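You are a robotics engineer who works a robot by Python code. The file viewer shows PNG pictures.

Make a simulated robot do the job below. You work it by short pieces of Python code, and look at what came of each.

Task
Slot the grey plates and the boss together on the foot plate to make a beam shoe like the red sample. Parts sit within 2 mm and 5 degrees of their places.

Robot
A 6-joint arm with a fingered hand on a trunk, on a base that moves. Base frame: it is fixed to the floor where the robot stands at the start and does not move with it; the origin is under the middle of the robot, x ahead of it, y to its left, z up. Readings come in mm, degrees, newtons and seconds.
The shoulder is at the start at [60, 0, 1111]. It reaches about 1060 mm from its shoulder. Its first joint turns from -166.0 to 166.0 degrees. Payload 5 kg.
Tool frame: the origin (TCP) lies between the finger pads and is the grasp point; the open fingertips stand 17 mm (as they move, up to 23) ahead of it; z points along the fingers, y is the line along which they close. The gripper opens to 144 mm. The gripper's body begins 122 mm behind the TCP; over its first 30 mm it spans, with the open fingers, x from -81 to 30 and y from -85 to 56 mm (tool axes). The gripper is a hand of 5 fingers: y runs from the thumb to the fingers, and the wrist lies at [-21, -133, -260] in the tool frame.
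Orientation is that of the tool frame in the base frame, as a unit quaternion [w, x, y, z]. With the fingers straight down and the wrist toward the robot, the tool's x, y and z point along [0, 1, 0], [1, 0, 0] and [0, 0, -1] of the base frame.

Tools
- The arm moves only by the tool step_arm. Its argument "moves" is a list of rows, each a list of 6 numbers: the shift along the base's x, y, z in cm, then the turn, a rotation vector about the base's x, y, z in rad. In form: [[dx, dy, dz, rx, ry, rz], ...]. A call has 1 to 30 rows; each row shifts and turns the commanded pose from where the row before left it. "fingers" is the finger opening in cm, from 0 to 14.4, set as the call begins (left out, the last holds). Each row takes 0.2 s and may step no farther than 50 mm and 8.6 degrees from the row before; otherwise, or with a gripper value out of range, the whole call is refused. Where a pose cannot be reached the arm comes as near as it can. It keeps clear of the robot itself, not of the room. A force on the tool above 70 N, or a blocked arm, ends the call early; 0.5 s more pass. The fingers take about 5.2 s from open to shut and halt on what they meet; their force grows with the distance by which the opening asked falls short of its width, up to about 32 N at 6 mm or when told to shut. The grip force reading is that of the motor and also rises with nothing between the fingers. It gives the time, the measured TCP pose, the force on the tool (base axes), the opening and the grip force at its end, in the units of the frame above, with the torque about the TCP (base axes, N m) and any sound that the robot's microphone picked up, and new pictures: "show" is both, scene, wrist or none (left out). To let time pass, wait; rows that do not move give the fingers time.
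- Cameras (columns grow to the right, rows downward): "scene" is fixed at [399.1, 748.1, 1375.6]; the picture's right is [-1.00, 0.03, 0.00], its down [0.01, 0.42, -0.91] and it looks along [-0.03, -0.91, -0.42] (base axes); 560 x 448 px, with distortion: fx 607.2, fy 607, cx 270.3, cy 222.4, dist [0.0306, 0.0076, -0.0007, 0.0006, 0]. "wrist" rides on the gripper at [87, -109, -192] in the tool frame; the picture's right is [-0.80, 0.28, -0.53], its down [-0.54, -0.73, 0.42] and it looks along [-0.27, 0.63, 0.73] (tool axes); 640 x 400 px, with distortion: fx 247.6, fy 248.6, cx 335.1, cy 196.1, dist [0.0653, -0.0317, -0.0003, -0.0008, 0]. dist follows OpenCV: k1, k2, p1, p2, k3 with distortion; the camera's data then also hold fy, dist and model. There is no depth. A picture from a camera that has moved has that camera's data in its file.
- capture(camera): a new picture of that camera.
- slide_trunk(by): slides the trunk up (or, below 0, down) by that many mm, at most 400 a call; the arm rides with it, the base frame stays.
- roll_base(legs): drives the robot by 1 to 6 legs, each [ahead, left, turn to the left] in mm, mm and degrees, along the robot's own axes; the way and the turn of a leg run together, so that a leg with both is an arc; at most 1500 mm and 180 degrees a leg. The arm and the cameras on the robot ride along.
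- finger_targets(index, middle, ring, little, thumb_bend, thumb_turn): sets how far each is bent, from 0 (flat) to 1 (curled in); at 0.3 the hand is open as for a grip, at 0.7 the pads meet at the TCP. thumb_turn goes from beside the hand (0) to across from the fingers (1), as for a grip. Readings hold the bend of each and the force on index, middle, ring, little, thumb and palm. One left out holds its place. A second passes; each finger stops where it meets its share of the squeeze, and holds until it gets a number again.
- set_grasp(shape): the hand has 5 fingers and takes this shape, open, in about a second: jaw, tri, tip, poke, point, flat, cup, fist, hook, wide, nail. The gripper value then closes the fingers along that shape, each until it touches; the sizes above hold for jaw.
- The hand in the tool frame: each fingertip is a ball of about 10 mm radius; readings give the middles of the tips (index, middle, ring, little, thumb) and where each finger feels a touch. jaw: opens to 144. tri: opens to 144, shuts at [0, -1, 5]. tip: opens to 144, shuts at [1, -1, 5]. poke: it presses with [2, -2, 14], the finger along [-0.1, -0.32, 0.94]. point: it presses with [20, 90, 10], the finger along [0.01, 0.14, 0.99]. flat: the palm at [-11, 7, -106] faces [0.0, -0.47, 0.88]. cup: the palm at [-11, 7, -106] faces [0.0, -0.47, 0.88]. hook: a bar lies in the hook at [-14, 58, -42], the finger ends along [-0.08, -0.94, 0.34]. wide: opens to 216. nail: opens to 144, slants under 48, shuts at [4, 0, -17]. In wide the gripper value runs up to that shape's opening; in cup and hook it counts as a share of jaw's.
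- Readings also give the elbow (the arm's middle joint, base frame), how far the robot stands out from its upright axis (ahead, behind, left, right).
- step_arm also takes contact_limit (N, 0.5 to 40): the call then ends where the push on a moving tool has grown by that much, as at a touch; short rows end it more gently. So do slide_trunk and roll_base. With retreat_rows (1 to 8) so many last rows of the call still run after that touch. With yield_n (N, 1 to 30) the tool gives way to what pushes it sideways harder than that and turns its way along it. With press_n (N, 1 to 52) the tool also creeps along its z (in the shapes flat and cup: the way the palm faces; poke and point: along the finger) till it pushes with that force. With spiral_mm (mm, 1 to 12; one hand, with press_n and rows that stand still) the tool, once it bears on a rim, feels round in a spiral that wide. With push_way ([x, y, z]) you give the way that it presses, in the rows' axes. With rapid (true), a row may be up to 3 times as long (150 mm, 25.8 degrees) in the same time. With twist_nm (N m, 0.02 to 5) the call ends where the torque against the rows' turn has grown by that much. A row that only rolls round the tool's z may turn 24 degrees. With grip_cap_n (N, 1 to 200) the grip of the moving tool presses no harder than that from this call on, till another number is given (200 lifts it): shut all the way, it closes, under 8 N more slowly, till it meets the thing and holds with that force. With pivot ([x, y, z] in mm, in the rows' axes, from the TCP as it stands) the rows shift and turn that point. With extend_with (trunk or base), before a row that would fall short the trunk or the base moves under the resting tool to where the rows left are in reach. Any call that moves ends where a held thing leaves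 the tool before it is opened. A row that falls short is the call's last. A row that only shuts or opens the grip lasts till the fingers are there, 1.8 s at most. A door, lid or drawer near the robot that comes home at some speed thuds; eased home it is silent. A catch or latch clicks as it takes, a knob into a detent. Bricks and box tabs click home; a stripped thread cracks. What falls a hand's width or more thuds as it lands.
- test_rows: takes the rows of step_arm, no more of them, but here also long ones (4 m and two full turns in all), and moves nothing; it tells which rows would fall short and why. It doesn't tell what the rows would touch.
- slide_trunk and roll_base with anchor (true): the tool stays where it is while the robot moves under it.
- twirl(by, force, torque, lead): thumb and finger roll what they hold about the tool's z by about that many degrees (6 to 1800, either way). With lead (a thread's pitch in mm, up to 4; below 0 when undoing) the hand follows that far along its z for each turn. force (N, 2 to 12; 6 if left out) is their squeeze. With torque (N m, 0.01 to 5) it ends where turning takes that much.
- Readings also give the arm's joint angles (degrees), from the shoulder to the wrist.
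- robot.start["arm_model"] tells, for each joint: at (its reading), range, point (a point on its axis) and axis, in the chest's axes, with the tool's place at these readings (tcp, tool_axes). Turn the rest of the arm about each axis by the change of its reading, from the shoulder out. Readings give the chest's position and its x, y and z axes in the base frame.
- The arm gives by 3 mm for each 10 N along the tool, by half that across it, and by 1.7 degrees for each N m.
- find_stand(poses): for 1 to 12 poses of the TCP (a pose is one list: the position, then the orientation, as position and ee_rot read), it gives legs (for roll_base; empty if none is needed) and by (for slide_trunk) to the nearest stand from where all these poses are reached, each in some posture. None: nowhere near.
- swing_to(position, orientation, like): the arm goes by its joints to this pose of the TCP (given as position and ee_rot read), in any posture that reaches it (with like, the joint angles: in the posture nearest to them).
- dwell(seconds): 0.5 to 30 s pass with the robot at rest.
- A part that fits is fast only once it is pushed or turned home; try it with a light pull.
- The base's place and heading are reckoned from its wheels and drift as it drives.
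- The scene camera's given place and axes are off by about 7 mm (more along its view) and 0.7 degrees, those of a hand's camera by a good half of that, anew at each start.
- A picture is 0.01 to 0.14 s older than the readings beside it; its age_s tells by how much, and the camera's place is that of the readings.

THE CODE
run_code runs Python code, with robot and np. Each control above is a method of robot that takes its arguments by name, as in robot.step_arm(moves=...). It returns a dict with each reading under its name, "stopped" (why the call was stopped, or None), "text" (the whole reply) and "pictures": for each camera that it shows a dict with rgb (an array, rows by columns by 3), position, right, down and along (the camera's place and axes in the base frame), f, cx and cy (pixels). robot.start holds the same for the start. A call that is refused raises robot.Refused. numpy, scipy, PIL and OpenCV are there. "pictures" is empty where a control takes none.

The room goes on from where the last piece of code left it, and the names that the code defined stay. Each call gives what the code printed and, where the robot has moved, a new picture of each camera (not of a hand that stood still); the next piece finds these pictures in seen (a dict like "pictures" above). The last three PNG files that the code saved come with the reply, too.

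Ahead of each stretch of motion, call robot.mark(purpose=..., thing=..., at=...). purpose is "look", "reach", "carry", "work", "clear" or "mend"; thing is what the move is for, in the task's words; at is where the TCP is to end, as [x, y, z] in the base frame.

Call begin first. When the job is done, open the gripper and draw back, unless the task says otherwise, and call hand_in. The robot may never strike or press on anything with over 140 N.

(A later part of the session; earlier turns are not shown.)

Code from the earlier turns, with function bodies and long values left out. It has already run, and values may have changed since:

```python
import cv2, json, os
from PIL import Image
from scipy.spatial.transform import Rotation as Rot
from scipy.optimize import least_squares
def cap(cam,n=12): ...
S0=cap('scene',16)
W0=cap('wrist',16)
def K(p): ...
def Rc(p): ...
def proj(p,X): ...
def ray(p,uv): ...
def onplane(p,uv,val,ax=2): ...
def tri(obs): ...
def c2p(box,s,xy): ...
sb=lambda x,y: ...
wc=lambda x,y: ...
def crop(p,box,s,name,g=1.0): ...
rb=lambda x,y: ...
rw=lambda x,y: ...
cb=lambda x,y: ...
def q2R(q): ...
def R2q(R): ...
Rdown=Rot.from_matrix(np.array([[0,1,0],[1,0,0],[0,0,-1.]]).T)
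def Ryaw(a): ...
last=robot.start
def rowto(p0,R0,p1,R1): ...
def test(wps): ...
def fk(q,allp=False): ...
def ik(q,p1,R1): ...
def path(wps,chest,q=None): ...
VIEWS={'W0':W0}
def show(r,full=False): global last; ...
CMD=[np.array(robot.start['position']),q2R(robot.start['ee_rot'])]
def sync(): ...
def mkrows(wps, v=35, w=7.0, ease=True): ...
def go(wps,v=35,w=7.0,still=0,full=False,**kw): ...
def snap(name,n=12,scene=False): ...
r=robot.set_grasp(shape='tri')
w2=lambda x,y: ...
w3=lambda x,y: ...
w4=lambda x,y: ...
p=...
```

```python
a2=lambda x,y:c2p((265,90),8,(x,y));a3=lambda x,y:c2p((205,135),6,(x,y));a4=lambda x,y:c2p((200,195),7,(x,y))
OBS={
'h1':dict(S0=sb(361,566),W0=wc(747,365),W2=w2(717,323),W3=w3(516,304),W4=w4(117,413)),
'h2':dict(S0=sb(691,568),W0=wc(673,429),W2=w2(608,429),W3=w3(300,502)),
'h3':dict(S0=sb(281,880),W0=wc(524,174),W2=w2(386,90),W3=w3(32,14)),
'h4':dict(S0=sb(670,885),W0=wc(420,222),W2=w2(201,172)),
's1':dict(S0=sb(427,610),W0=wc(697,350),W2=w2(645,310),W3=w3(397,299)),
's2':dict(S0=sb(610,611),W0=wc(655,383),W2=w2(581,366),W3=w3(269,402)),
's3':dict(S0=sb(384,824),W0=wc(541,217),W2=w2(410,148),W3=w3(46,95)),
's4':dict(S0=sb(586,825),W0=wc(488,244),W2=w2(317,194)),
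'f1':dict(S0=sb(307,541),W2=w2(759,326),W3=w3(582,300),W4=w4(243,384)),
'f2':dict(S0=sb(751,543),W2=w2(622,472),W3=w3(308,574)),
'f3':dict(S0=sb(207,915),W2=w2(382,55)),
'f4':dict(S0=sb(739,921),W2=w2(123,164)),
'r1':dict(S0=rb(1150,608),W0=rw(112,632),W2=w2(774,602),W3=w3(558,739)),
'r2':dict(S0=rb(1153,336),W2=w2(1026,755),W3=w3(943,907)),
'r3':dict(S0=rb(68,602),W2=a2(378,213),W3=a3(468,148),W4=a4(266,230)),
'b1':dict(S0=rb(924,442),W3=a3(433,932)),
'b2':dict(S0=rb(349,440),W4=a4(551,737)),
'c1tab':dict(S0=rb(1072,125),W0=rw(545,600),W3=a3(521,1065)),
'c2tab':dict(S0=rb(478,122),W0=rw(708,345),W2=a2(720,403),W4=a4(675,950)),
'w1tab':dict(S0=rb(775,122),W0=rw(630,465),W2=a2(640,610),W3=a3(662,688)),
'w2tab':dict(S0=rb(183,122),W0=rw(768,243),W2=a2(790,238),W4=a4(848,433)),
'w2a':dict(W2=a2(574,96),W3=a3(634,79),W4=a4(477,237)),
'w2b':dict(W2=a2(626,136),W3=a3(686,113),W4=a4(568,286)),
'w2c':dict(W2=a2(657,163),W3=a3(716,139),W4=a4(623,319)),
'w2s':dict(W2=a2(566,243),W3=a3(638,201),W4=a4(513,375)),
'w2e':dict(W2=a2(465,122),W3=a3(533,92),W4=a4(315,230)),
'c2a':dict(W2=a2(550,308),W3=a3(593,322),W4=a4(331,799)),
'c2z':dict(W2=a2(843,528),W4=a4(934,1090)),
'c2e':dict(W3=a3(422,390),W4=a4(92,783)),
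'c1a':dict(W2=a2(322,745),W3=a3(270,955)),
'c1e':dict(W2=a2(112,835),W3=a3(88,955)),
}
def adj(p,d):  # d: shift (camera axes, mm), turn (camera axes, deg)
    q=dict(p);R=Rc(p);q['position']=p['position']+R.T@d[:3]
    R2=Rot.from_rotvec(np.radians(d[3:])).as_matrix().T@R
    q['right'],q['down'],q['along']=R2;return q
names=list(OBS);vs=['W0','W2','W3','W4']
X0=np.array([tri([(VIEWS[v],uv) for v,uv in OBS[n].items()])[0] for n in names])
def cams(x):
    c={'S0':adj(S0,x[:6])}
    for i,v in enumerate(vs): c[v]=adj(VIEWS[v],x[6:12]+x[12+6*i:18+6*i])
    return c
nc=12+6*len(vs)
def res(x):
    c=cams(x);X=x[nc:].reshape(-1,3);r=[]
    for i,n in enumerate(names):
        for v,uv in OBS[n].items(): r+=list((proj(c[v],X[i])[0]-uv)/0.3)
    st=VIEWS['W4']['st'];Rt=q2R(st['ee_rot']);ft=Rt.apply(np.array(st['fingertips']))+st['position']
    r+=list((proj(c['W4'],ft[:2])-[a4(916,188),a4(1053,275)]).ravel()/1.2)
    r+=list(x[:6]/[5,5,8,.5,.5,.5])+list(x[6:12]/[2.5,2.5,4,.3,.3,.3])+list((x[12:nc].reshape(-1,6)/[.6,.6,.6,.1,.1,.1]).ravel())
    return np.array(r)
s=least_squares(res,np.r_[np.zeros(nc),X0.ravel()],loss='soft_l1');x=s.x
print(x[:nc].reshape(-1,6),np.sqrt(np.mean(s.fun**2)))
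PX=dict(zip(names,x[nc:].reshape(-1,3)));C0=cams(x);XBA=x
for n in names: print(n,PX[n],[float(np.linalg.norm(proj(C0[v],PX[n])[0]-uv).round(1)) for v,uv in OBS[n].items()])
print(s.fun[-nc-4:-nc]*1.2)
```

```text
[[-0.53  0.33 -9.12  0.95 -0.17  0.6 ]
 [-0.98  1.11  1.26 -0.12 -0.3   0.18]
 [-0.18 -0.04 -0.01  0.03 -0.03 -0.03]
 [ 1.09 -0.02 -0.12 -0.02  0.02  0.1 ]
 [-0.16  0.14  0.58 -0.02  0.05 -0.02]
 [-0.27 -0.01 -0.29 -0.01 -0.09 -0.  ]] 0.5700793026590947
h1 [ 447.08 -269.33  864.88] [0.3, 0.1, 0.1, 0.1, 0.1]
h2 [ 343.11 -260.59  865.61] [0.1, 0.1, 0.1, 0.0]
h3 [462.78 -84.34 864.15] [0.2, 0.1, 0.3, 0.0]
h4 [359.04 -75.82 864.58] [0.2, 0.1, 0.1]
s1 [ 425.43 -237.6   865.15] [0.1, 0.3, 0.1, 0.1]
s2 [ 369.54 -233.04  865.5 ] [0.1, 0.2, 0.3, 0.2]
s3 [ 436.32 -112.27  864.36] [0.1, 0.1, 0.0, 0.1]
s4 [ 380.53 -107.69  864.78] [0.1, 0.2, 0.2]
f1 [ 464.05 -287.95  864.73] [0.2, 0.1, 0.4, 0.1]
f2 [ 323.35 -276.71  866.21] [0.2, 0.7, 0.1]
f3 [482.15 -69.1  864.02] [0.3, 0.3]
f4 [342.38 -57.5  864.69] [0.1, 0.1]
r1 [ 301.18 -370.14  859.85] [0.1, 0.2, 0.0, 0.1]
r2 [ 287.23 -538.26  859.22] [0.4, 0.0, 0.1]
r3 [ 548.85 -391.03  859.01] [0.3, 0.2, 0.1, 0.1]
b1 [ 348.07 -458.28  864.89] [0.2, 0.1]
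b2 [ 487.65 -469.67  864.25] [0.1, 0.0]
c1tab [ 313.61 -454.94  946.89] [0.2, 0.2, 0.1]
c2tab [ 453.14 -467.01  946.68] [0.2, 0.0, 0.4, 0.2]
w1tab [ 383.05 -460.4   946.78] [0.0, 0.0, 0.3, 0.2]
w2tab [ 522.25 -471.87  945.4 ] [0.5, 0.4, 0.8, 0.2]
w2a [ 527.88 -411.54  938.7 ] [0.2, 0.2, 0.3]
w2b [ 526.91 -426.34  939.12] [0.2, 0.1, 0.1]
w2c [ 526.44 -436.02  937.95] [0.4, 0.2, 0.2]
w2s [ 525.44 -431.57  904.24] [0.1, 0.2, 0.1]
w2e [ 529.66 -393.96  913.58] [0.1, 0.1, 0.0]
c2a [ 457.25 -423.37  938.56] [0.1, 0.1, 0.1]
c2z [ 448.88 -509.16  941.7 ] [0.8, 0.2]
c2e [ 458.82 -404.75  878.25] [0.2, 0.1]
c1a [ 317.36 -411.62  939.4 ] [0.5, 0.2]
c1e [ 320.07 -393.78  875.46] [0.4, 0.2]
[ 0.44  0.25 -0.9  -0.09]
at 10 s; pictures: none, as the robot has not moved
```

```python
from scipy.ndimage import map_coordinates, gaussian_filter
PAR=dict(t=6.0,H=72.,wL=78.,we=46.5,wT=60.5,cy=40.7,ww=7.5,wsb=36.,wtab=14.,tabh=7.5,sy=62.9,btl=12.,btd=7.5,
 cL=62.5,ce=11.,cT=43.5,sx=28.,cw=7.5,csb=36.,ctab=9.5,fW=70.4,fL=109.9,hx=52.1,hy=92.7,hr=6.5,sw=3.6,sl=13.,ft=8.,
 rW=124.3,rL=84.4,kW=44.,kL=58.,kt=8.,kr=14.,kw=3.6,kl1=15.,kl2=10.5)
def rect(x,y,a,b): return np.array([[x-a,y-b],[x+a,y-b],[x+a,y+b],[x-a,y+b]])
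def circ(x,y,r,n=16): a=np.arange(n)*2*np.pi/n; return np.c_[x+r*np.cos(a),y+r*np.sin(a)]
def sym(h): h=np.array(h,float); return np.r_[h,(h*[-1,1])[::-1]]
def shape(kind,P):
    # loops (outer ccw, holes cw), lo, hi, matrix taking (a,b,c) to the local frame
    if kind=='web':
        h=[(P['sy']-P['btl'],0),(P['sy']-P['btl'],-P['btd']),(P['sy']+P['btl'],-P['btd']),(P['sy']+P['btl'],0),(P['wL'],0),(P['wL'],P['we']),(P['wT'],P['H']),
           (P['cy']+P['ww']/2,P['H']),(P['cy']+P['ww']/2,P['wsb']),(P['cy']-P['ww']/2,P['wsb']),(P['cy']-P['ww']/2,P['H']),(P['wtab'],P['H']),(P['wtab'],P['H']+P['tabh'])]
        return [sym(h)],-P['t']/2,P['t']/2,np.array([[0,0,1],[1,0,0],[0,1,0.]])
    if kind=='cross':
        h=[(P['sx']-P['cw']/2,0),(P['sx']-P['cw']/2,P['csb']),(P['sx']+P['cw']/2,P['csb']),(P['sx']+P['cw']/2,0),(P['cL'],0),(P['cL'],P['ce']),(P['cT'],P['H']),(P['ctab'],P['H']),(P['ctab'],P['H']+P['tabh'])]
        return [sym(h)],-P['t']/2,P['t']/2,np.array([[0,0,1],[1,0,0],[0,1,0.]])
    if kind=='foot':
        L=[rect(0,0,P['fW'],P['fL'])]
        for a in(-1,1):
            for b in(-1,1): L+=[rect(a*P['sx'],b*P['sy'],P['sw'],P['sl'])[::-1],circ(a*P['hx'],b*P['hy'],P['hr'])[::-1]]
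        return L,-P['ft'],0,np.eye(3)
    if kind=='rack': return [rect(0,0,P['rW'],P['rL'])],-2,0,np.eye(3)
    if kind=='cap':
        L=[rect(0,0,P['kW'],P['kL']),circ(0,0,P['kr'],24)[::-1]]
        for a in(-1,1): L+=[rect(a*P['sx'],0,P['kw'],P['kl1'])[::-1],rect(0,a*P['cy'],P['kl2'],P['kw'])[::-1]]
        return L,-P['kt'],0,np.eye(3)
def T6(v): return Rot.from_euler('xyz',v[3:],degrees=True).as_matrix(),np.array(v[:3],float)
def verts(kind,P):
    L,lo,hi,M=shape(kind,P);A=np.vstack(L)
    return np.r_[np.c_[A,np.full(len(A),lo)],np.c_[A,np.full(len(A),hi)]]@M.T
def edges(kind,P):
    L,lo,hi,M=shape(kind,P);N=sum(map(len,L));E=[];o=0
    for l in L:
        n=len(l);d=np.roll(l,-1,0)-l;nn=np.c_[d[:,1],-d[:,0],np.zeros(n)];nn=nn/np.linalg.norm(nn,axis=1)[:,None]@M.T
        for i in range(n):
            j=(i+1)%n
            E.append((N+o+i,N+o+j,nn[i],M[:,2]))
            if kind in('web','cross'):
                E.append((o+i,o+j,nn[i],-M[:,2]));E.append((o+j,N+o+j,nn[i],nn[j]))
        o+=n
    return E
def inpoly(L,Q):
    ins=np.zeros(len(Q),bool)
    for l in L:
        a=l[None];b=np.roll(l,-1,0)[None];x=Q[:,0:1];y=Q[:,1:2]
        with np.errstate(all='ignore'):
            c=((a[...,1]>y)!=(b[...,1]>y))&(x<(b[...,0]-a[...,0])*(y-a[...,1])/(b[...,1]-a[...,1])+a[...,0])
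        ins^=(c.sum(1)%2==1)
    return ins
def hidden(X,c,objs,P):
    h=np.zeros(len(X),bool)
    for kind,R,t in objs:
        L,lo,hi,M=shape(kind,P);A=(X-t)@R@M;C=(c-t)@R@M;D=C-A;ln=np.linalg.norm(D,axis=1)
        for z in np.linspace(lo+.02,hi-.02,9):
            s=(z-A[:,2])/D[:,2];ok=(s*ln>0.3)&(s<1)&~h
            if ok.any(): h[ok]|=inpoly(L,(A+D*s[:,None])[ok,:2])
    return h
PALM=np.array([(405,135),(415,117),(445,110),(540,142),(640,172),(640,400),(570,400),(474,282),(392,325),(365,322),(345,295),(355,262),(368,228),(400,195),(408,165)])
def handmask(v,cam):
    p=VIEWS[v];m=np.zeros(p['rgb'].shape[:2],np.uint8)
    if v[0]=='W':
        cv2.fillPoly(m,[PALM.astype(np.int32)],1)
        ft=np.array(p['st']['fingertips']);hc=TOOLCAM()
        def caps(a,b,r):
            for s in np.linspace(0,1,12):
                X=a+(b-a)*s;u=proj(hc,X)[0];cv2.circle(m,(int(round(u[0])),int(round(u[1]))),int(round(r*250/((X-hc['position'])@hc['along'])))+2,1,-1)
        for i in(0,1):
            k=np.array([ft[i,0],55,-92.]);j2=np.array([ft[i,0],38+.62*ft[i,1],-38.]);j1=np.array([ft[i,0],19+.8*ft[i,1],-9.])
            caps(ft[i],j1,10.5);caps(j1,j2,11.5);caps(j2,k,12.5)
        j1=np.array([0,-11+.93*ft[4,1],-21.]);j2=np.array([0,-33+.45*ft[4,1],-65.])
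        caps(ft[4],j1,11.5);caps(j1,j2,12);caps(j2,np.array([0,-42,-100.]),16)
    for poly in p.get('mask',[]): cv2.fillPoly(m,[np.array(poly,np.int32)],1)
    return m
def TOOLCAM():
    ws=[v for v in VIEWS if v[0]=='W'];ps=[];Rs=[]
    for v in ws:
        p=VIEWS[v];st=p['st'];Rt=q2R(st['ee_rot']).as_matrix();ps.append(Rt.T@(p['position']-st['position']));Rs.append(Rc(p)@Rt)
    q={k:W0[k] for k in('f','fy','cx','cy','dist')};q['position']=np.clip(np.mean(ps,0),np.array([87,-109,-192])-.5,np.array([87,-109,-192])+.5);q['right'],q['down'],q['along']=np.mean(Rs,0)
    return adj(q,ST['dW'])
ST=dict(dS=XBA[:6].copy(),dW=XBA[6:12].copy())
for i,v in enumerate(vs): ST['d'+v+'_']=XBA[12+6*i:18+6*i].copy()
ST['foot']=np.array([402.95,-172.6,864.9,0,0,-4.8]);ST['rack']=np.array([418.,-464.6,859.3,0,0,-4.8])
for n,k in dict(c1='c1tab',c2='c2tab',w1='w1tab',w2='w2tab').items(): ST[n]=np.r_[PX[k][:2],867.2,0,0,-4.8]
KIND=lambda n:{'f':'foot','r':'rack','c':'cross','w':'web','k':'cap'}[n[0]]
def camof(v,S=None):
    S=S or ST
    return adj(VIEWS[v],S['dS'] if v[0]=='S' else S['dW']+S.get('d'+v+'_',np.zeros(6)))
def toolof(v,S=None,hc=None):
    # true tool pose from the (adjusted) wrist camera of that view
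    v=v[1:] if v[0]=='S' else v
    c=camof(v,S);hc=hc or TOOLCAM();R=Rc(c).T@Rc(hc);return R,c['position']-R@hc['position']
def poseof(n,v,S=None,hc=None):
    S=S or ST;R,t=T6(S[n])
    if '@' in n: Rt,tt=toolof(v,S,hc);return Rt@R,Rt@t+tt
    return R,t
SCN={}
def sample(v,rng=2.5,step=1.5,only=None,thr=2.0):
    cam=camof(v);objs=[(KIND(n),*poseof(n,v)) for n in SCN[v]];m=handmask(v,cam)
    im=VIEWS[v].setdefault('sm',gaussian_filter(VIEWS[v]['rgbf'],(0.5,0.5,0)));out=[];allp=[]
    for n,(kind,R,t) in zip(SCN[v],objs):
        V=verts(kind,PAR)@R.T+t;I=[];J=[];F=[];ID=[]
        Z=(V-cam['position'])@Rc(cam).T
        for e,(i,j,n1,n2) in enumerate(edges(kind,PAR)):
            d=cam['position']-(V[i]+V[j])/2;dist=np.linalg.norm(d);d/=dist
            if max(d@R@n1,d@R@n2)<=0: continue
            l=np.linalg.norm(np.cross(V[j]-V[i],d))/dist*cam['f'];k=max(1,int(l/step));f=(np.arange(k)+.5)/k
            if l>4.5: f=f[(f*l>1.3)&((1-f)*l>1.3)]
            I+=[i]*len(f);J+=[j]*len(f);F+=list(f);ID+=[e]*len(f)
        I,J,F,ID=map(np.array,(I,J,F,ID));X=V[I]+(V[J]-V[I])*F[:,None]
        Z=(X-cam['position'])@Rc(cam).T;u=proj(cam,X);ok=(Z[:,2]>20)&(np.hypot(Z[:,0],Z[:,1])<1.55*Z[:,2])&(u[:,0]>4)&(u[:,1]>4)&(u[:,0]<m.shape[1]-5)&(u[:,1]<m.shape[0]-5)
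        ok[ok]&=m[u[ok,1].round().astype(int),u[ok,0].round().astype(int)]==0
        if ok.any(): ok[ok]&=~hidden(X[ok],cam['position'],objs,PAR)
        if not ok.any(): continue
        I,J,F,ID,X,u=I[ok],J[ok],F[ok],ID[ok],X[ok],u[ok]
        tg=proj(cam,X+(V[J]-V[I])*1e-3)-u;tg/=np.linalg.norm(tg,axis=1)[:,None];nr=np.c_[-tg[:,1],tg[:,0]]
        allp.append(dict(v=v,n=n,I=I,J=J,F=F,ID=ID+1000*len(allp),u=u,nr=nr,tg=tg))
    if not allp: return []
    U=np.vstack([a['u'] for a in allp]);NR=np.vstack([a['nr'] for a in allp]);IDs=np.concatenate([a['ID'] for a in allp])
    for a in allp:
        if only and a['n'] not in only: continue
        u,nr,tg=a['u'],a['nr'],a['tg'];ss=np.arange(-rng-.5,rng+.51,.25)
        Q=u[:,None]+nr[:,None]*ss[None,:,None]
        pr=np.stack([map_coordinates(im[...,c],[Q[...,1],Q[...,0]],order=3,mode='nearest') for c in range(3)],-1)
        dg=(pr[:,2:]-pr[:,:-2])/.5;Y=dg@[.3,.59,.11];g=np.sqrt(Y**2+.3*((dg-Y[...,None])**2).sum(-1));s2=ss[1:-1]
        pk=(g[:,1:-1]>=g[:,2:])&(g[:,1:-1]>g[:,:-2]);sc=np.where(pk,g[:,1:-1]*np.exp(-(s2[1:-1]/rng)**2),0);k=sc.argmax(1)+1;ar=np.arange(len(u))
        g0,g1,g2=g[ar,k-1],g[ar,k],g[ar,k+1];off=s2[k]+.25*.5*(g0-g2)/np.minimum(g0-2*g1+g2,-1e-6)
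        D=U[None]-u[:,None];dn=np.abs((D*nr[:,None]).sum(-1));dt=np.abs((D*tg[:,None]).sum(-1))
        near=np.where((dt<1.0)&(np.abs(nr@NR.T)>.9)&(a['ID'][:,None]!=IDs[None])&(dn>.25),dn,99).min(1)
        w=np.clip(g1/8,0,1)*np.where(near<2.2,.15,np.where(near<3.2,.5,1));ok=(sc.max(1)>0)&(g1>thr)
        b={k2:(val[ok] if isinstance(val,np.ndarray) else val) for k2,val in a.items()};b['m']=(u+nr*off[:,None])[ok];b['w']=w[ok];b['all']=u
        out.append(b)
    return out
PRI={'dS':(np.zeros(6),np.array([5,5,8,.6,.6,.6])),'dW':(np.zeros(6),np.array([2.5,2.5,4,.3,.3,.3]))}
EXTRA=[]
def fit(views,free,dims=(),rngs=(2.5,1.5),only=None,vsig=(.6,.6,.6,.1,.1,.1),verbose=True,extra=None,sig=.5):
    for k in free: ST.setdefault(k,np.zeros(6))
    P0=np.array([PAR[d] for d in dims]);S00={k:ST[k].copy() for k in free}
    for rng in rngs:
        M=[b for v in views for b in sample(v,rng,only=only) if len(b['w'])];hc=TOOLCAM()
        def un(x):
            S=dict(ST);P=dict(PAR)
            for i,k in enumerate(free): S[k]=x[6*i:6*i+6]
            for i,d in enumerate(dims): P[d]=x[6*len(free)+i]
            return S,P
        def f(x):
            S,P=un(x);C={v:camof(v,S) for v in views};VV={};r=[]
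            for b in M:
                k=KIND(b['n'])
                if k not in VV: VV[k]=verts(k,P)
                V=VV[k];R,t=poseof(b['n'],b['v'],S,hc);X=(V[b['I']]+(V[b['J']]-V[b['I']])*b['F'][:,None])@R.T+t
                e=((proj(C[b['v']],X)-b['m'])*b['nr']).sum(1);b['e']=e
                r.append(np.sign(e)*np.sqrt(np.log1p((e/.4)**2))*.4*b['w']/sig)
            for k in free:
                if k in PRI: r.append((S[k]-PRI[k][0])/PRI[k][1])
                elif k[0]=='d': r.append(S[k]/vsig)
                else: r.append((S[k]-S00[k])/10)
            r.append((x[6*len(free):]-P0)/2)
            for ex in EXTRA+([extra] if extra else []): r.append(ex(S,P))
            return np.concatenate(r)
        x0=np.r_[np.concatenate([ST[k] for k in free]),[PAR[d] for d in dims]]
        s=least_squares(lambda d:f(x0+d),np.zeros(len(x0)),diff_step=None,max_nfev=25,ftol=1e-5);S,P=un(x0+s.x);f(x0+s.x);ST.update(S);PAR.update(P)
    sd=np.sqrt(np.diag(np.linalg.inv(s.jac.T@s.jac)))
    if verbose:
        for i,k in enumerate(free): print(k,ST[k],'+-',sd[6*i:6*i+6])
        if dims: print({d:(round(float(PAR[d]),2),round(float(sd[6*len(free)+i]),2)) for i,d in enumerate(dims)})
        print({b['v']+':'+b['n']:(len(b['e']),round(float(np.median(np.abs(b['e']))),2)) for b in M})
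def overlay(v,box,s,name,g=0.6,meas=True):
    c=crop(VIEWS[v],box,s,None,g)
    for b in sample(v,1.5,step=1.0):
        for u in b['all']: cv2.circle(c,tuple(int(round(a*16)) for a in((u-box[:2]+.5)*s-.5)),18,(255,40,40),-1,cv2.LINE_AA,4)
        if meas:
            for u in b['m'][::2]: cv2.circle(c,tuple(int(round(a*16)) for a in((u-box[:2]+.5)*s-.5)),16,(0,255,255),-1,cv2.LINE_AA,4)
    Image.fromarray(c).save(name)
V1=['S0','W0','W1','W2','W3','W4']
for v in V1: SCN[v]=['foot','rack','c1','c2','w1','w2']
import time;t0=time.time()
PRI['foot']=(ST['foot'].copy(),np.array([20,20,20,.02,.02,5]));PRI['rack']=(ST['rack'].copy(),np.array([20,20,20,.02,.02,5]))
fit(V1,['dS','dW']+['d'+v+'_' for v in V1[1:]]+SCN['S0'],['t','wL','we','wT','cy','ww','wsb','wtab','tabh','sy','cL','ce','cT','sx','ctab','csb','cw','H','fW','fL','hx','hy','hr','sw','sl','rW','rL'])
print(time.time()-t0)
overlay('W3',(0,60,380,380),3,'a.png',meas=False);overlay('W4',(200,195,380,370),7,'b.png');overlay('W2',(265,90,395,245),8,'c.png')
```

```text
dS [  0.93  -7.11 -10.68   0.46  -0.32   1.04] +- [2.95 2.46 3.28 0.06 0.1  0.08]
dW [-0.94  0.78  3.55 -0.13 -0.41  0.42] +- [2.03 2.06 2.7  0.08 0.07 0.08]
dW0_ [-0.09  0.15 -0.3  -0.   -0.07  0.02] +- [0.54 0.53 0.52 0.06 0.06 0.06]
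dW1_ [ 0.04 -0.31  0.04  0.01 -0.04  0.09] +- [0.53 0.52 0.52 0.06 0.06 0.06]
dW2_ [ 0.49 -0.05  0.28 -0.02  0.04  0.1 ] +- [0.43 0.42 0.39 0.06 0.06 0.05]
dW3_ [-0.29  0.35  0.62  0.02  0.06 -0.07] +- [0.4  0.41 0.38 0.06 0.06 0.05]
dW4_ [-0.2  -0.09 -0.56 -0.03 -0.03 -0.1 ] +- [0.48 0.48 0.44 0.08 0.07 0.06]
foot [ 405.1  -172.16  863.46    0.01   -0.01   -4.98] +- [2.26 2.27 2.42 0.02 0.02 0.1 ]
rack [ 420.24 -464.94  853.65   -0.01    0.     -5.  ] +- [2.28 2.2  2.43 0.02 0.02 0.1 ]
c1 [ 315.32 -455.09  866.88    0.03   -0.21   -5.03] +- [2.26 2.19 2.44 0.27 0.14 0.14]
c2 [ 454.51 -466.67  866.44    0.44    0.13   -5.03] +- [2.28 2.21 2.45 0.27 0.17 0.13]
w1 [ 384.64 -460.86  867.13   -0.21   -0.03   -5.13] +- [2.27 2.19 2.45 0.28 0.18 0.18]
w2 [ 523.98 -472.62  866.47    0.15    0.17   -5.25] +- [2.3  2.22 2.46 0.24 0.2  0.18]
{'t': (6.0, 0.06), 'wL': (79.27, 0.18), 'we': (45.72, 0.54), 'wT': (61.53, 0.31), 'cy': (41.81, 0.17), 'ww': (7.21, 0.24), 'wsb': (34.98, 0.5), 'wtab': (14.52, 0.24), 'tabh': (6.55, 0.25), 'sy': (62.85, 0.16), 'cL': (63.5, 0.24), 'ce': (12.58, 1.07), 'cT': (44.21, 0.23), 'sx': (28.07, 0.09), 'ctab': (9.9, 0.22), 'csb': (36.53, 0.58), 'cw': (6.79, 0.39), 'H': (70.58, 0.34), 'fW': (70.22, 0.12), 'fL': (109.94, 0.18), 'hx': (52.0, 0.12), 'hy': (92.78, 0.17), 'hr': (6.57, 0.06), 'sw': (2.98, 0.09), 'sl': (11.1, 0.12), 'rW': (125.67, 0.26), 'rL': (85.97, 0.16)}
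{'S0:foot': (273, 0.08), 'S0:rack': (156, 0.2), 'S0:c1': (115, 0.56), 'S0:c2': (102, 0.24), 'S0:w1': (133, 0.43), 'S0:w2': (135, 0.25), 'W0:foot': (205, 0.14), 'W0:rack': (69, 0.07), 'W0:c1': (104, 0.45), 'W0:c2': (64, 0.54), 'W0:w1': (94, 0.44), 'W0:w2': (80, 0.22), 'W1:foot': (159, 0.14), 'W1:rack': (69, 0.08), 'W1:c1': (129, 0.34), 'W1:c2': (47, 0.48), 'W1:w1': (109, 0.37), 'W1:w2': (85, 0.19), 'W2:foot': (305, 0.09), 'W2:rack': (128, 0.07), 'W2:c1': (114, 0.24), 'W2:c2': (118, 0.31), 'W2:w1': (142, 0.22), 'W2:w2': (146, 0.18), 'W3:foot': (254, 0.09), 'W3:rack': (209, 0.07), 'W3:c1': (171, 0.14), 'W3:c2': (131, 0.24), 'W3:w1': (168, 0.23), 'W3:w2': (151, 0.21), 'W4:foot': (72, 0.1), 'W4:rack': (130, 0.07), 'W4:c2': (194, 0.16), 'W4:w1': (15, 0.16), 'W4:w2': (169, 0.2)}
9.150763034820557
at 10 s; pictures: a.png, b.png, c.png
```

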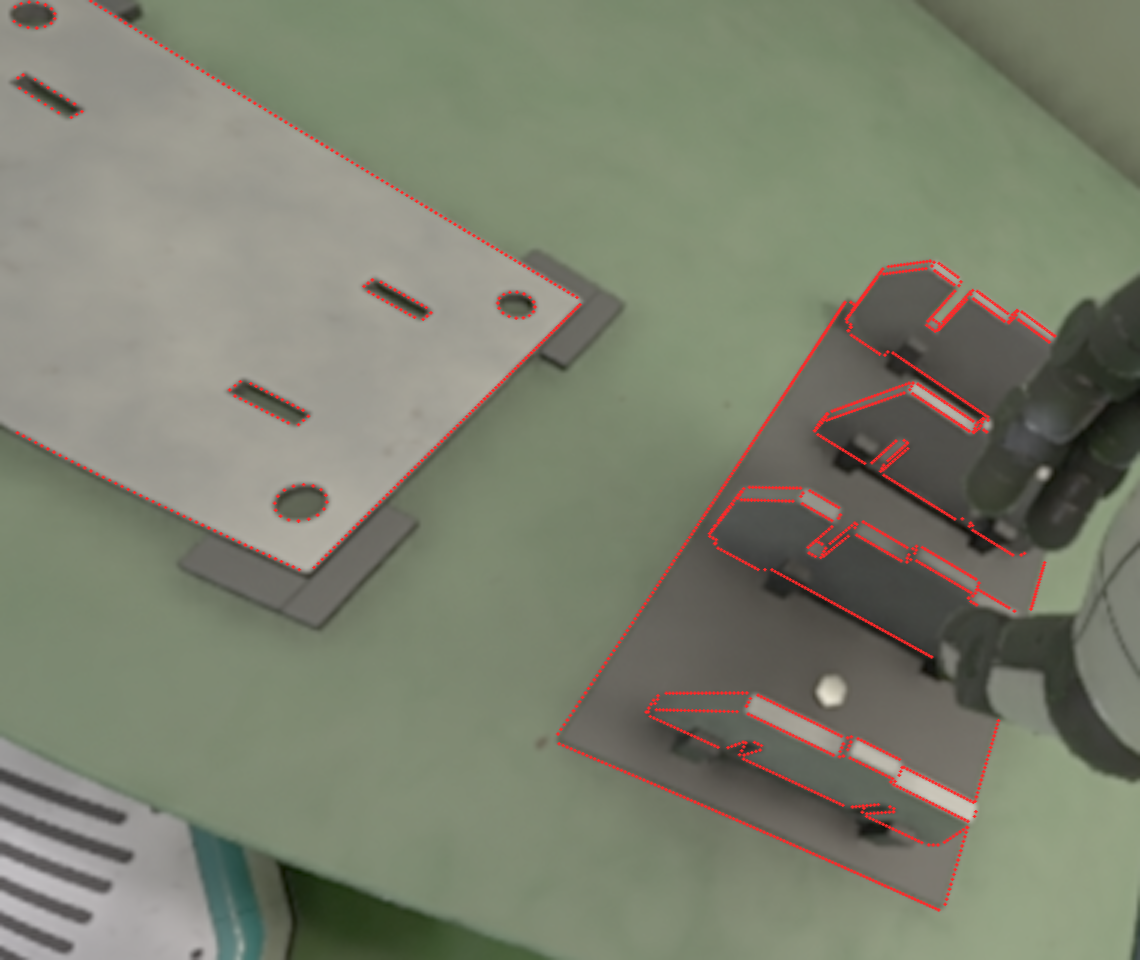

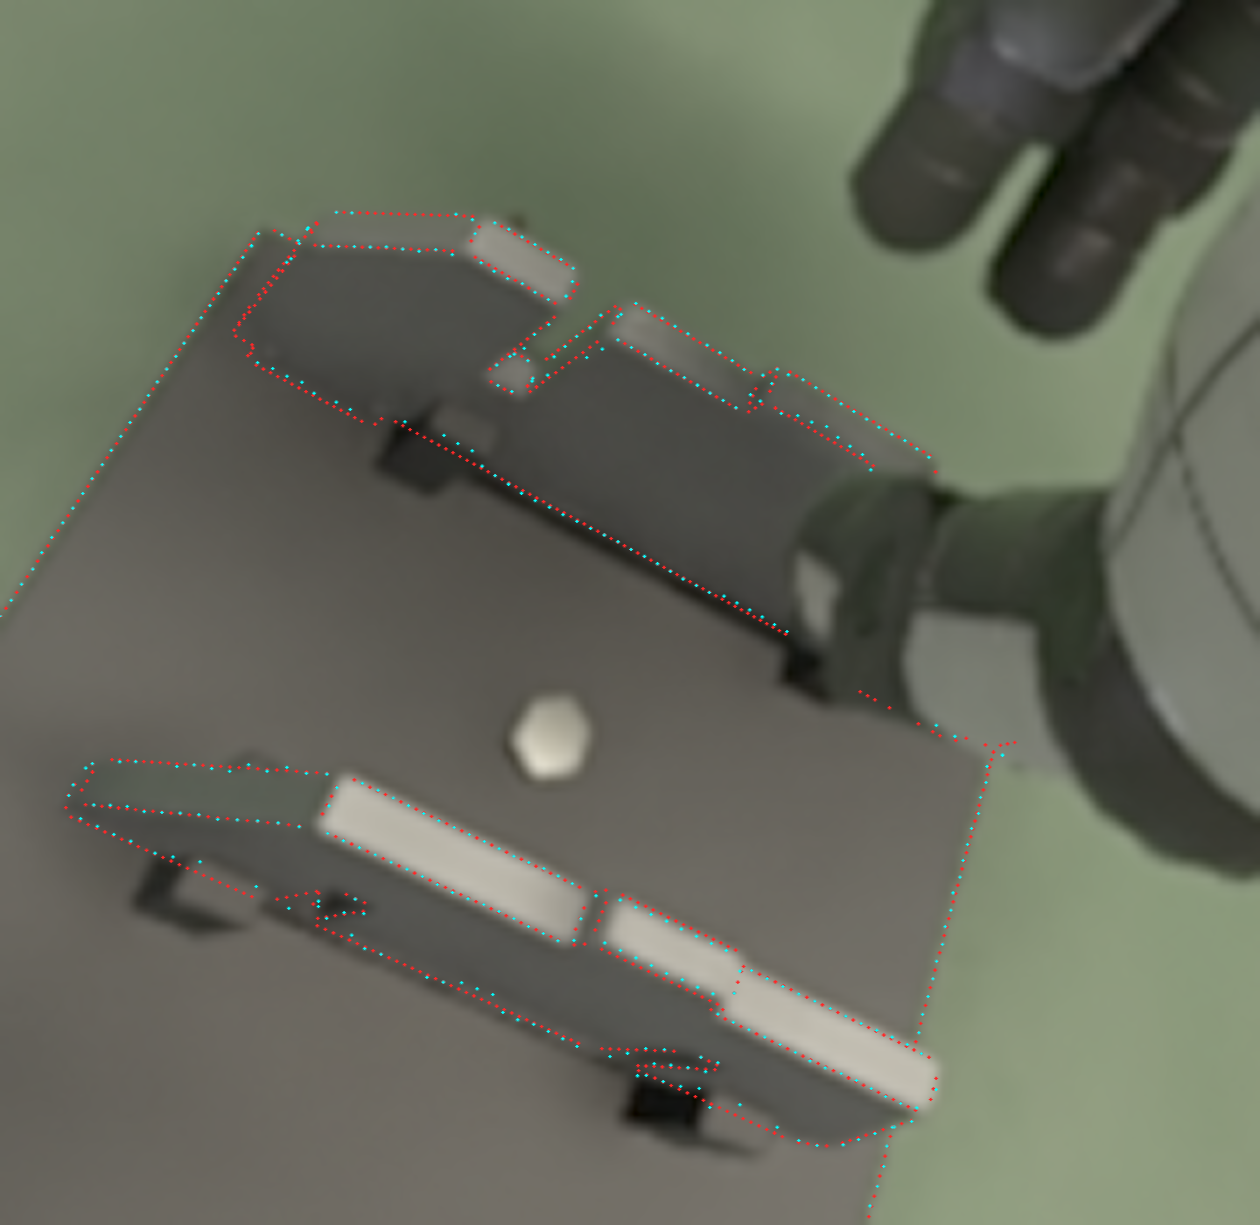

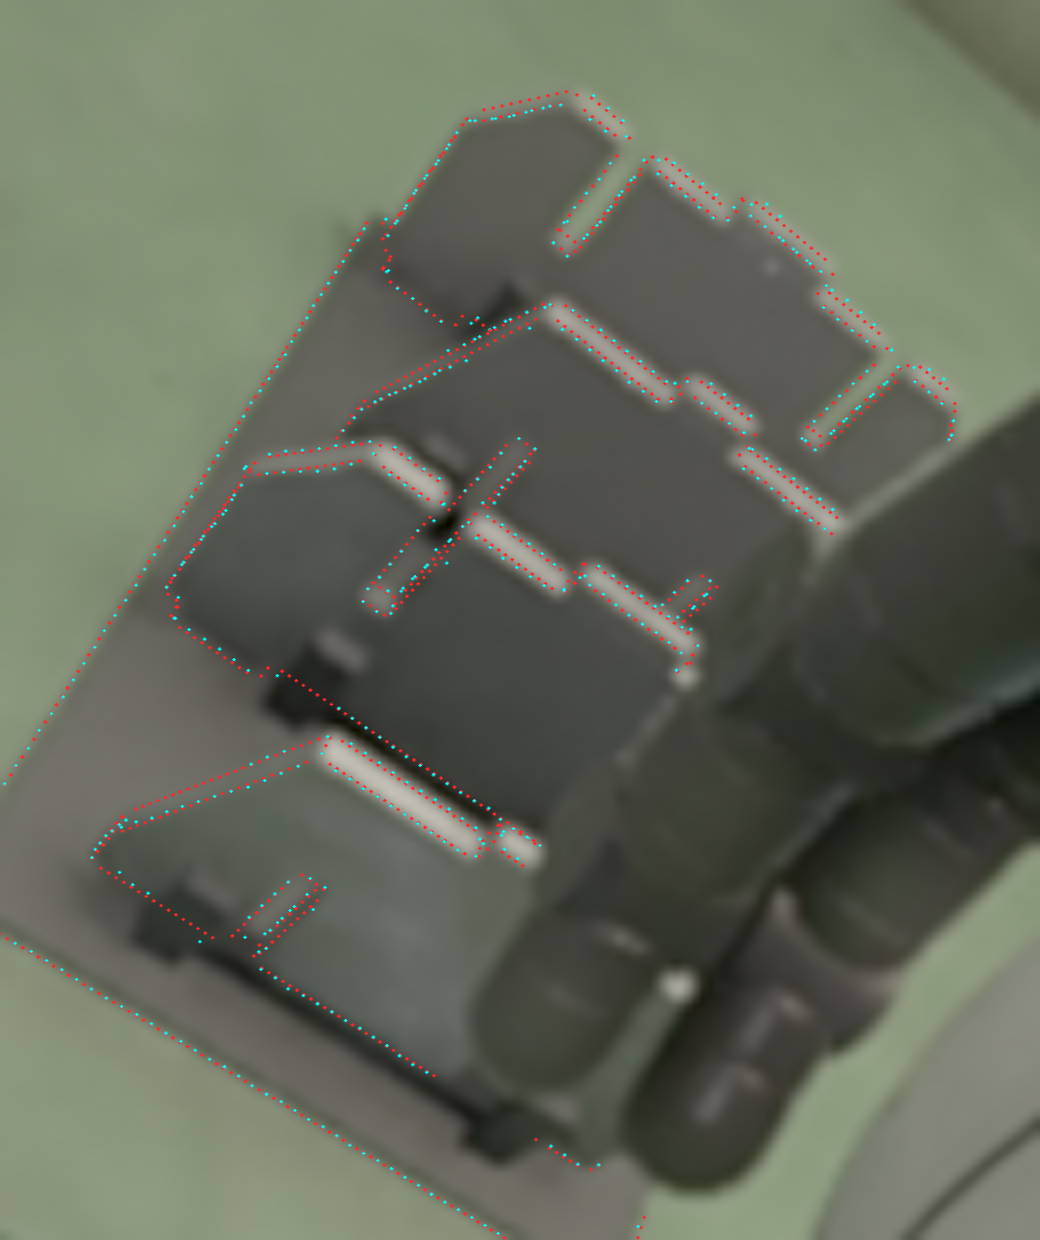

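```python
def ball(v,u0,r0,a0,a1,fixr=False):
    im=gaussian_filter(VIEWS[v]['rgbf']@[.3,.59,.11],.5);u=np.array(u0,float);r=r0
    for it in range(3):
        an=np.radians(np.linspace(a0,a1,30));d=np.c_[np.cos(an),np.sin(an)];ss=np.arange(-3,3.01,.1)
        Q=u+d[:,None]*(r+ss)[None,:,None];g=np.gradient(map_coordinates(im,[Q[...,1],Q[...,0]],order=3),axis=1);k=g.argmax(1);E=Q[np.arange(30),k]
        s=least_squares(lambda x:np.r_[np.linalg.norm(E-x[:2],axis=1)-x[2],(x[2]-r0)*(10 if fixr else .01)],np.r_[u,r],loss='cauchy',f_scale=.3);u=s.x[:2];r=s.x[2]
    return u,r,np.median(np.abs(s.fun))
hc=TOOLCAM();print(hc['position'])
TIPS=[]
for v,i,a0,a1 in [('W4',0,30,200),('W4',1,30,200),('W0',0,30,200),('W1',0,30,200)]:
    ft=np.array(VIEWS[v]['st']['fingertips'][i])
    if v=='W4': ft=(ft+VIEWS['W3']['st']['fingertips'][i])/2
    u0=proj(hc,ft)[0];z=(ft-hc['position'])@hc['along'];u,r,e=ball(v,u0,9.2*248/z,a0,a1);print(v,i,ft,u0,u,r*z/248,e);TIPS.append((ft,u))
ims=[]
for v in ['SW2','SW3','SW4']:
    R,t=toolof(v);ft=np.array(VIEWS[v]['st']['fingertips'])@R.T+t;u=proj(camof(v),ft[[0,1,4]]);c0=u.mean(0).astype(int);box=(c0[0]-25,c0[1]-30,c0[0]+30,c0[1]+15)
    c=crop(VIEWS[v],box,8,None,.6)
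    for a in u: cv2.circle(c,tuple(int(b) for b in (a-box[:2]+.5)*8),int(8*9.5*607/1240),(255,0,0),1,cv2.LINE_AA)
    ims.append(c)
Image.fromarray(np.hstack(ims)).save('a.png')
ims=[]
for v in ['W0','W1']:
    ft=np.array(VIEWS[v]['st']['fingertips']);box=(320,160,380,210);c=crop(VIEWS[v],box,8,None,.6)
    for i in (0,1): cv2.circle(c,tuple(int(b) for b in (proj(hc,ft[i])[0]-box[:2]+.5)*8),int(8*9.2*248/((ft[i]-hc['position'])@hc['along'])),(255,0,0),1,cv2.LINE_AA)
    box=(270,330,330,380);d=crop(VIEWS[v],box,8,None,.6);i=4
    cv2.circle(d,tuple(int(b) for b in (proj(hc,ft[i])[0]-box[:2]+.5)*8),int(8*10.5*248/((ft[i]-hc['position'])@hc['along'])),(255,0,0),1,cv2.LINE_AA)
    ims.append(np.vstack([c,d]))
Image.fromarray(np.hstack(ims)).save('b.png')
```

```text
[  86.87 -107.29 -188.73]
W4 0 [11.9 24.6  5.9] [330.08 223.18] [330.56 221.23] 9.640841480797334 0.10840326611236684
W4 1 [-11.6  24.4   6.3] [348.5 235.3] [350.16 233.69] 9.734574538016352 0.0954618323109333
W0 0 [ 9.4 81.3  5.3] [346.92 184.08] [348.66 182.06] 9.700909307297254 0.10303427565868084
W1 0 [ 9.4 81.3  5.3] [346.92 184.08] [349.82 181.56] 10.022378237004446 0.1387844129919138
at 10 s; pictures: a.png, b.png
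```

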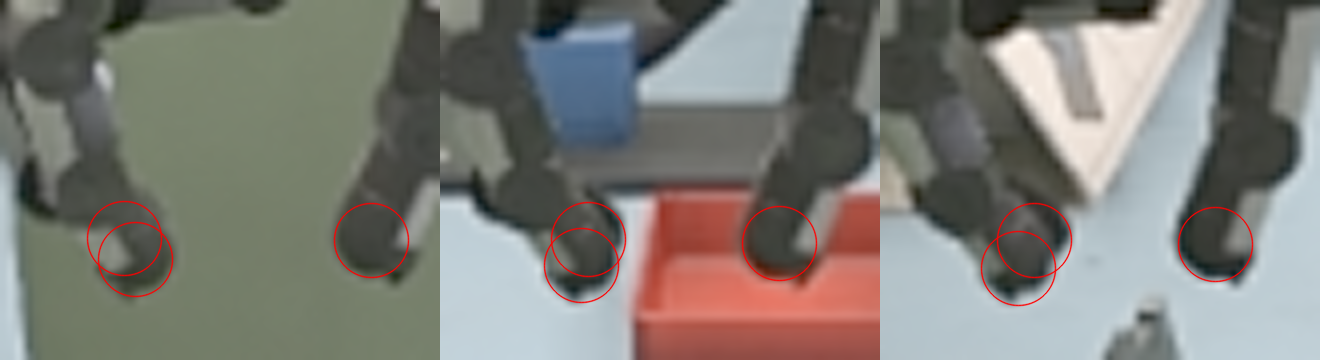

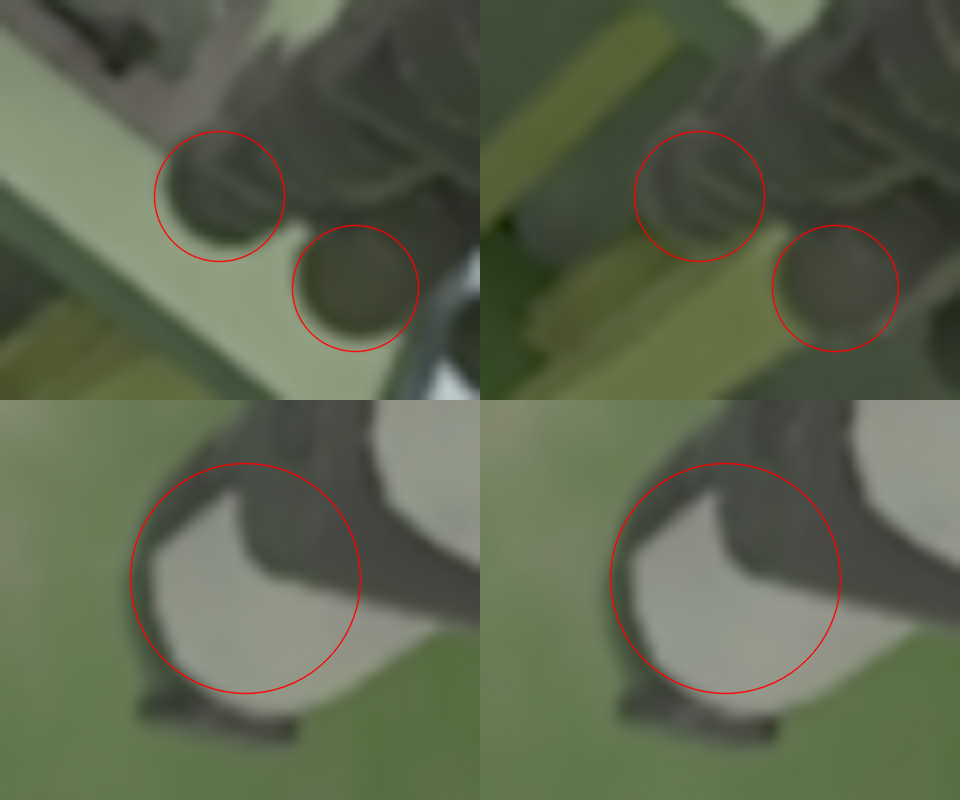

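```python
STIPS=[]
for v in ['SW2','SW4']:
    R,t=toolof(v);ft=np.array(VIEWS[v]['st']['fingertips'])
    for i,a0,a1 in [(4,95,215),(0,-10,80)]:
        if v=='SW4' and i==0: a0=15
        X=R@ft[i]+t;c=camof(v);u0=proj(c,X)[0];z=(X-c['position'])@c['along'];u,r,e=ball(v,u0,(10.7 if i==4 else 9.8)*607/z,a0,a1,True);print(v,i,u0,u,e);STIPS.append((v,ft[i],u))
HC0=adj(TOOLCAM(),np.zeros(6));_s=ST['dW'];ST['dW']=np.zeros(6);HC0=TOOLCAM();ST['dW']=_s
def TOOLCAM(S=None): return adj(HC0,(S or ST)['dW'])
def toolof(v,S=None,hc=None):
    v=v[1:] if v[0]=='S' else v
    c=camof(v,S);hc=TOOLCAM(S);R=Rc(c).T@Rc(hc);return R,c['position']-R@hc['position']
def tipres(S,P):
    hc=TOOLCAM(S);r=[(proj(hc,X)[0]-u)/.7 for X,u in TIPS[:3]]
    for v,X,u in STIPS:
        R,t=toolof(v,S);r.append((proj(camof(v,S),R@X+t)[0]-u)/.5)
    return np.concatenate(r)
for v in V1: SCN[v]=['foot','c1','c2','w1','w2']
for n in ['c1','c2','w1','w2']: PRI[n]=(np.r_[ST[n][:3],0,0,-5],np.array([20,20,20,.05,.2,2]))
fit(V1,['dS','dW']+['d'+v+'_' for v in V1[1:]]+SCN['S0'],['t','wL','we','wT','cy','ww','wsb','wtab','tabh','sy','cL','ce','cT','sx','ctab','csb','cw','H','fW','fL','hx','hy','hr','sw','sl'],extra=tipres)
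print(tipres(ST,PAR))
```

```text
SW2 4 [365.89 141.55] [366.53 140.91] 0.013760317183608706
SW2 0 [336.5  143.96] [336.49 143.03] 0.016340313524117356
SW4 4 [207.49 165.03] [207.34 164.29] 0.10004680501156926
SW4 0 [182.76 168.  ] [182.56 166.84] 0.026618640341415478
dS [ 0.21 -2.61 -7.92  0.57 -0.26  0.95] +- [2.34 1.55 2.22 0.07 0.1  0.09]
dW [-1.87  2.33  5.5  -0.18 -0.43  0.4 ] +- [0.5  0.51 0.82 0.07 0.08 0.08]
dW0_ [ 0.03  0.12 -0.4   0.02 -0.06  0.01] +- [0.54 0.54 0.53 0.06 0.06 0.06]
dW1_ [ 0.14 -0.38  0.06  0.04 -0.03  0.08] +- [0.54 0.52 0.52 0.06 0.07 0.06]
dW2_ [ 0.47  0.02  0.19 -0.    0.05  0.12] +- [0.43 0.42 0.4  0.06 0.06 0.05]
dW3_ [-0.27  0.14  0.36 -0.03  0.08 -0.06] +- [0.41 0.42 0.4  0.06 0.06 0.05]
dW4_ [-0.37  0.12 -0.17 -0.02 -0.06 -0.08] +- [0.48 0.49 0.46 0.08 0.08 0.06]
foot [ 404.61 -172.75  860.57   -0.     -0.     -5.01] +- [0.75 0.77 0.71 0.02 0.02 0.1 ]
c1 [ 314.5  -455.72  864.44   -0.     -0.1    -5.09] +- [0.59 0.66 0.74 0.05 0.1  0.13]
c2 [ 454.19 -467.73  863.58    0.01   -0.04   -5.07] +- [0.66 0.71 0.8  0.05 0.12 0.13]
w1 [ 384.18 -461.34  864.1    -0.     -0.03   -5.1 ] +- [0.62 0.68 0.77 0.05 0.12 0.16]
w2 [ 523.43 -473.41  863.6     0.      0.1    -5.33] +- [0.72 0.75 0.81 0.05 0.14 0.16]
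{'t': (5.99, 0.06), 'wL': (79.28, 0.18), 'we': (45.63, 0.55), 'wT': (61.52, 0.3), 'cy': (41.78, 0.17), 'ww': (7.11, 0.23), 'wsb': (34.93, 0.51), 'wtab': (14.67, 0.23), 'tabh': (6.61, 0.25), 'sy': (62.88, 0.16), 'cL': (63.56, 0.25), 'ce': (12.76, 1.06), 'cT': (44.03, 0.2), 'sx': (28.07, 0.09), 'ctab': (9.9, 0.21), 'csb': (36.49, 0.58), 'cw': (6.81, 0.39), 'H': (70.65, 0.28), 'fW': (70.21, 0.12), 'fL': (109.98, 0.18), 'hx': (51.99, 0.12), 'hy': (92.82, 0.17), 'hr': (6.57, 0.06), 'sw': (2.98, 0.09), 'sl': (11.1, 0.12)}
{'S0:foot': (273, 0.09), 'S0:c1': (115, 0.42), 'S0:c2': (104, 0.2), 'S0:w1': (134, 0.4), 'S0:w2': (136, 0.25), 'W0:foot': (205, 0.12), 'W0:c1': (104, 0.44), 'W0:c2': (63, 0.56), 'W0:w1': (92, 0.42), 'W0:w2': (82, 0.22), 'W1:foot': (159, 0.13), 'W1:c1': (128, 0.34), 'W1:c2': (47, 0.48), 'W1:w1': (108, 0.37), 'W1:w2': (86, 0.19), 'W2:foot': (305, 0.09), 'W2:c1': (113, 0.23), 'W2:c2': (115, 0.31), 'W2:w1': (140, 0.24), 'W2:w2': (145, 0.18), 'W3:foot': (254, 0.08), 'W3:c1': (173, 0.15), 'W3:c2': (131, 0.22), 'W3:w1': (171, 0.23), 'W3:w2': (153, 0.23), 'W4:foot': (72, 0.11), 'W4:c2': (203, 0.16), 'W4:w1': (15, 0.13), 'W4:w2': (169, 0.2)}
[ 0.67  0.51 -0.83  0.21 -1.09  0.49 -1.07 -0.8   0.11 -0.37 -0.27 -0.38 -0.27  0.36]
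at 10 s; pictures: none, as the robot has not moved
```

```python
def tp(v):
    R,t=toolof(v);return np.r_[t,(Rot.from_matrix(R)*Rdown.inv()).as_euler('xyz',degrees=True)]
for v in ['W1','W2','W3','W4']: print(v,tp(v),VIEWS[v]['st']['position'],VIEWS[v]['st']['joint angles'])
go([([522.6,-473,955],Ryaw(-5.1)),([522.6,-473,921],Ryaw(-5.1))],v=14,fingers=2.2)
snap('W5',scene=True)
SCN['W5']=SCN['S0']
fit(['W5'],['dW5_'],only=['foot','c2','w2']);print(tp('W5'),last['fingertips'])
overlay('W5',(160,200,400,400),5,'a.png')
crop(VIEWS['SW5'],(150,120,270,240),8,'c.png',0.7)
```

```text
W1 [ -88.24 -442.18 1033.62    0.08   -0.11    0.04] [-87.9, -441.4, 1034.4] [121.3, 15.1, 0.0, 83.0, -103.5, -126.7, 104.5]
W2 [ 198.91 -437.92 1028.81   -0.14    0.5    -4.94] [199.5, -438.8, 1028.5] [89.1, -0.3, 0.0, 102.1, -115.3, -91.9, 114.8]
W3 [ 364.44 -454.96 1006.57   -0.25    0.21   -4.99] [364.0, -455.3, 1005.7] [69.8, 7.7, 0.0, 96.1, -121.9, -75.2, 123.1]
W4 [ 521.47 -469.98  976.72   -0.01    0.54   -4.93] [522.5, -470.4, 977.9] [55.6, 22.6, 0.0, 80.4, -128.5, -66.4, 133.8]
t 11.4 pos [522.2, -473.0, 918.8] rpy [-0.34  0.31 -4.94] F [0.1, 0.1, -0.6] T [-0.01, 0.01, -0.02] open 22.3 ff [0.0, 0.1, 0.0, 0.1, 0.0, 0.0] stop: None
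dW5_ [-0.53  1.12 -0.01  0.06  0.03 -0.06] +- [0.21 0.21 0.16 0.05 0.05 0.03]
{'W5:foot': (43, 0.07), 'W5:c2': (249, 0.18), 'W5:w2': (149, 0.24)}
[ 522.39 -472.79  919.73   -0.16    0.22   -4.94] [[11.3, 21.5, 4.9], [-12.0, 20.3, 5.3], [-35.6, -10.2, -78.4], [-52.2, -11.7, -88.0], [0.0, -22.2, 4.4]]
at 11 s; pictures: scene, wrist, a.png, c.png
```

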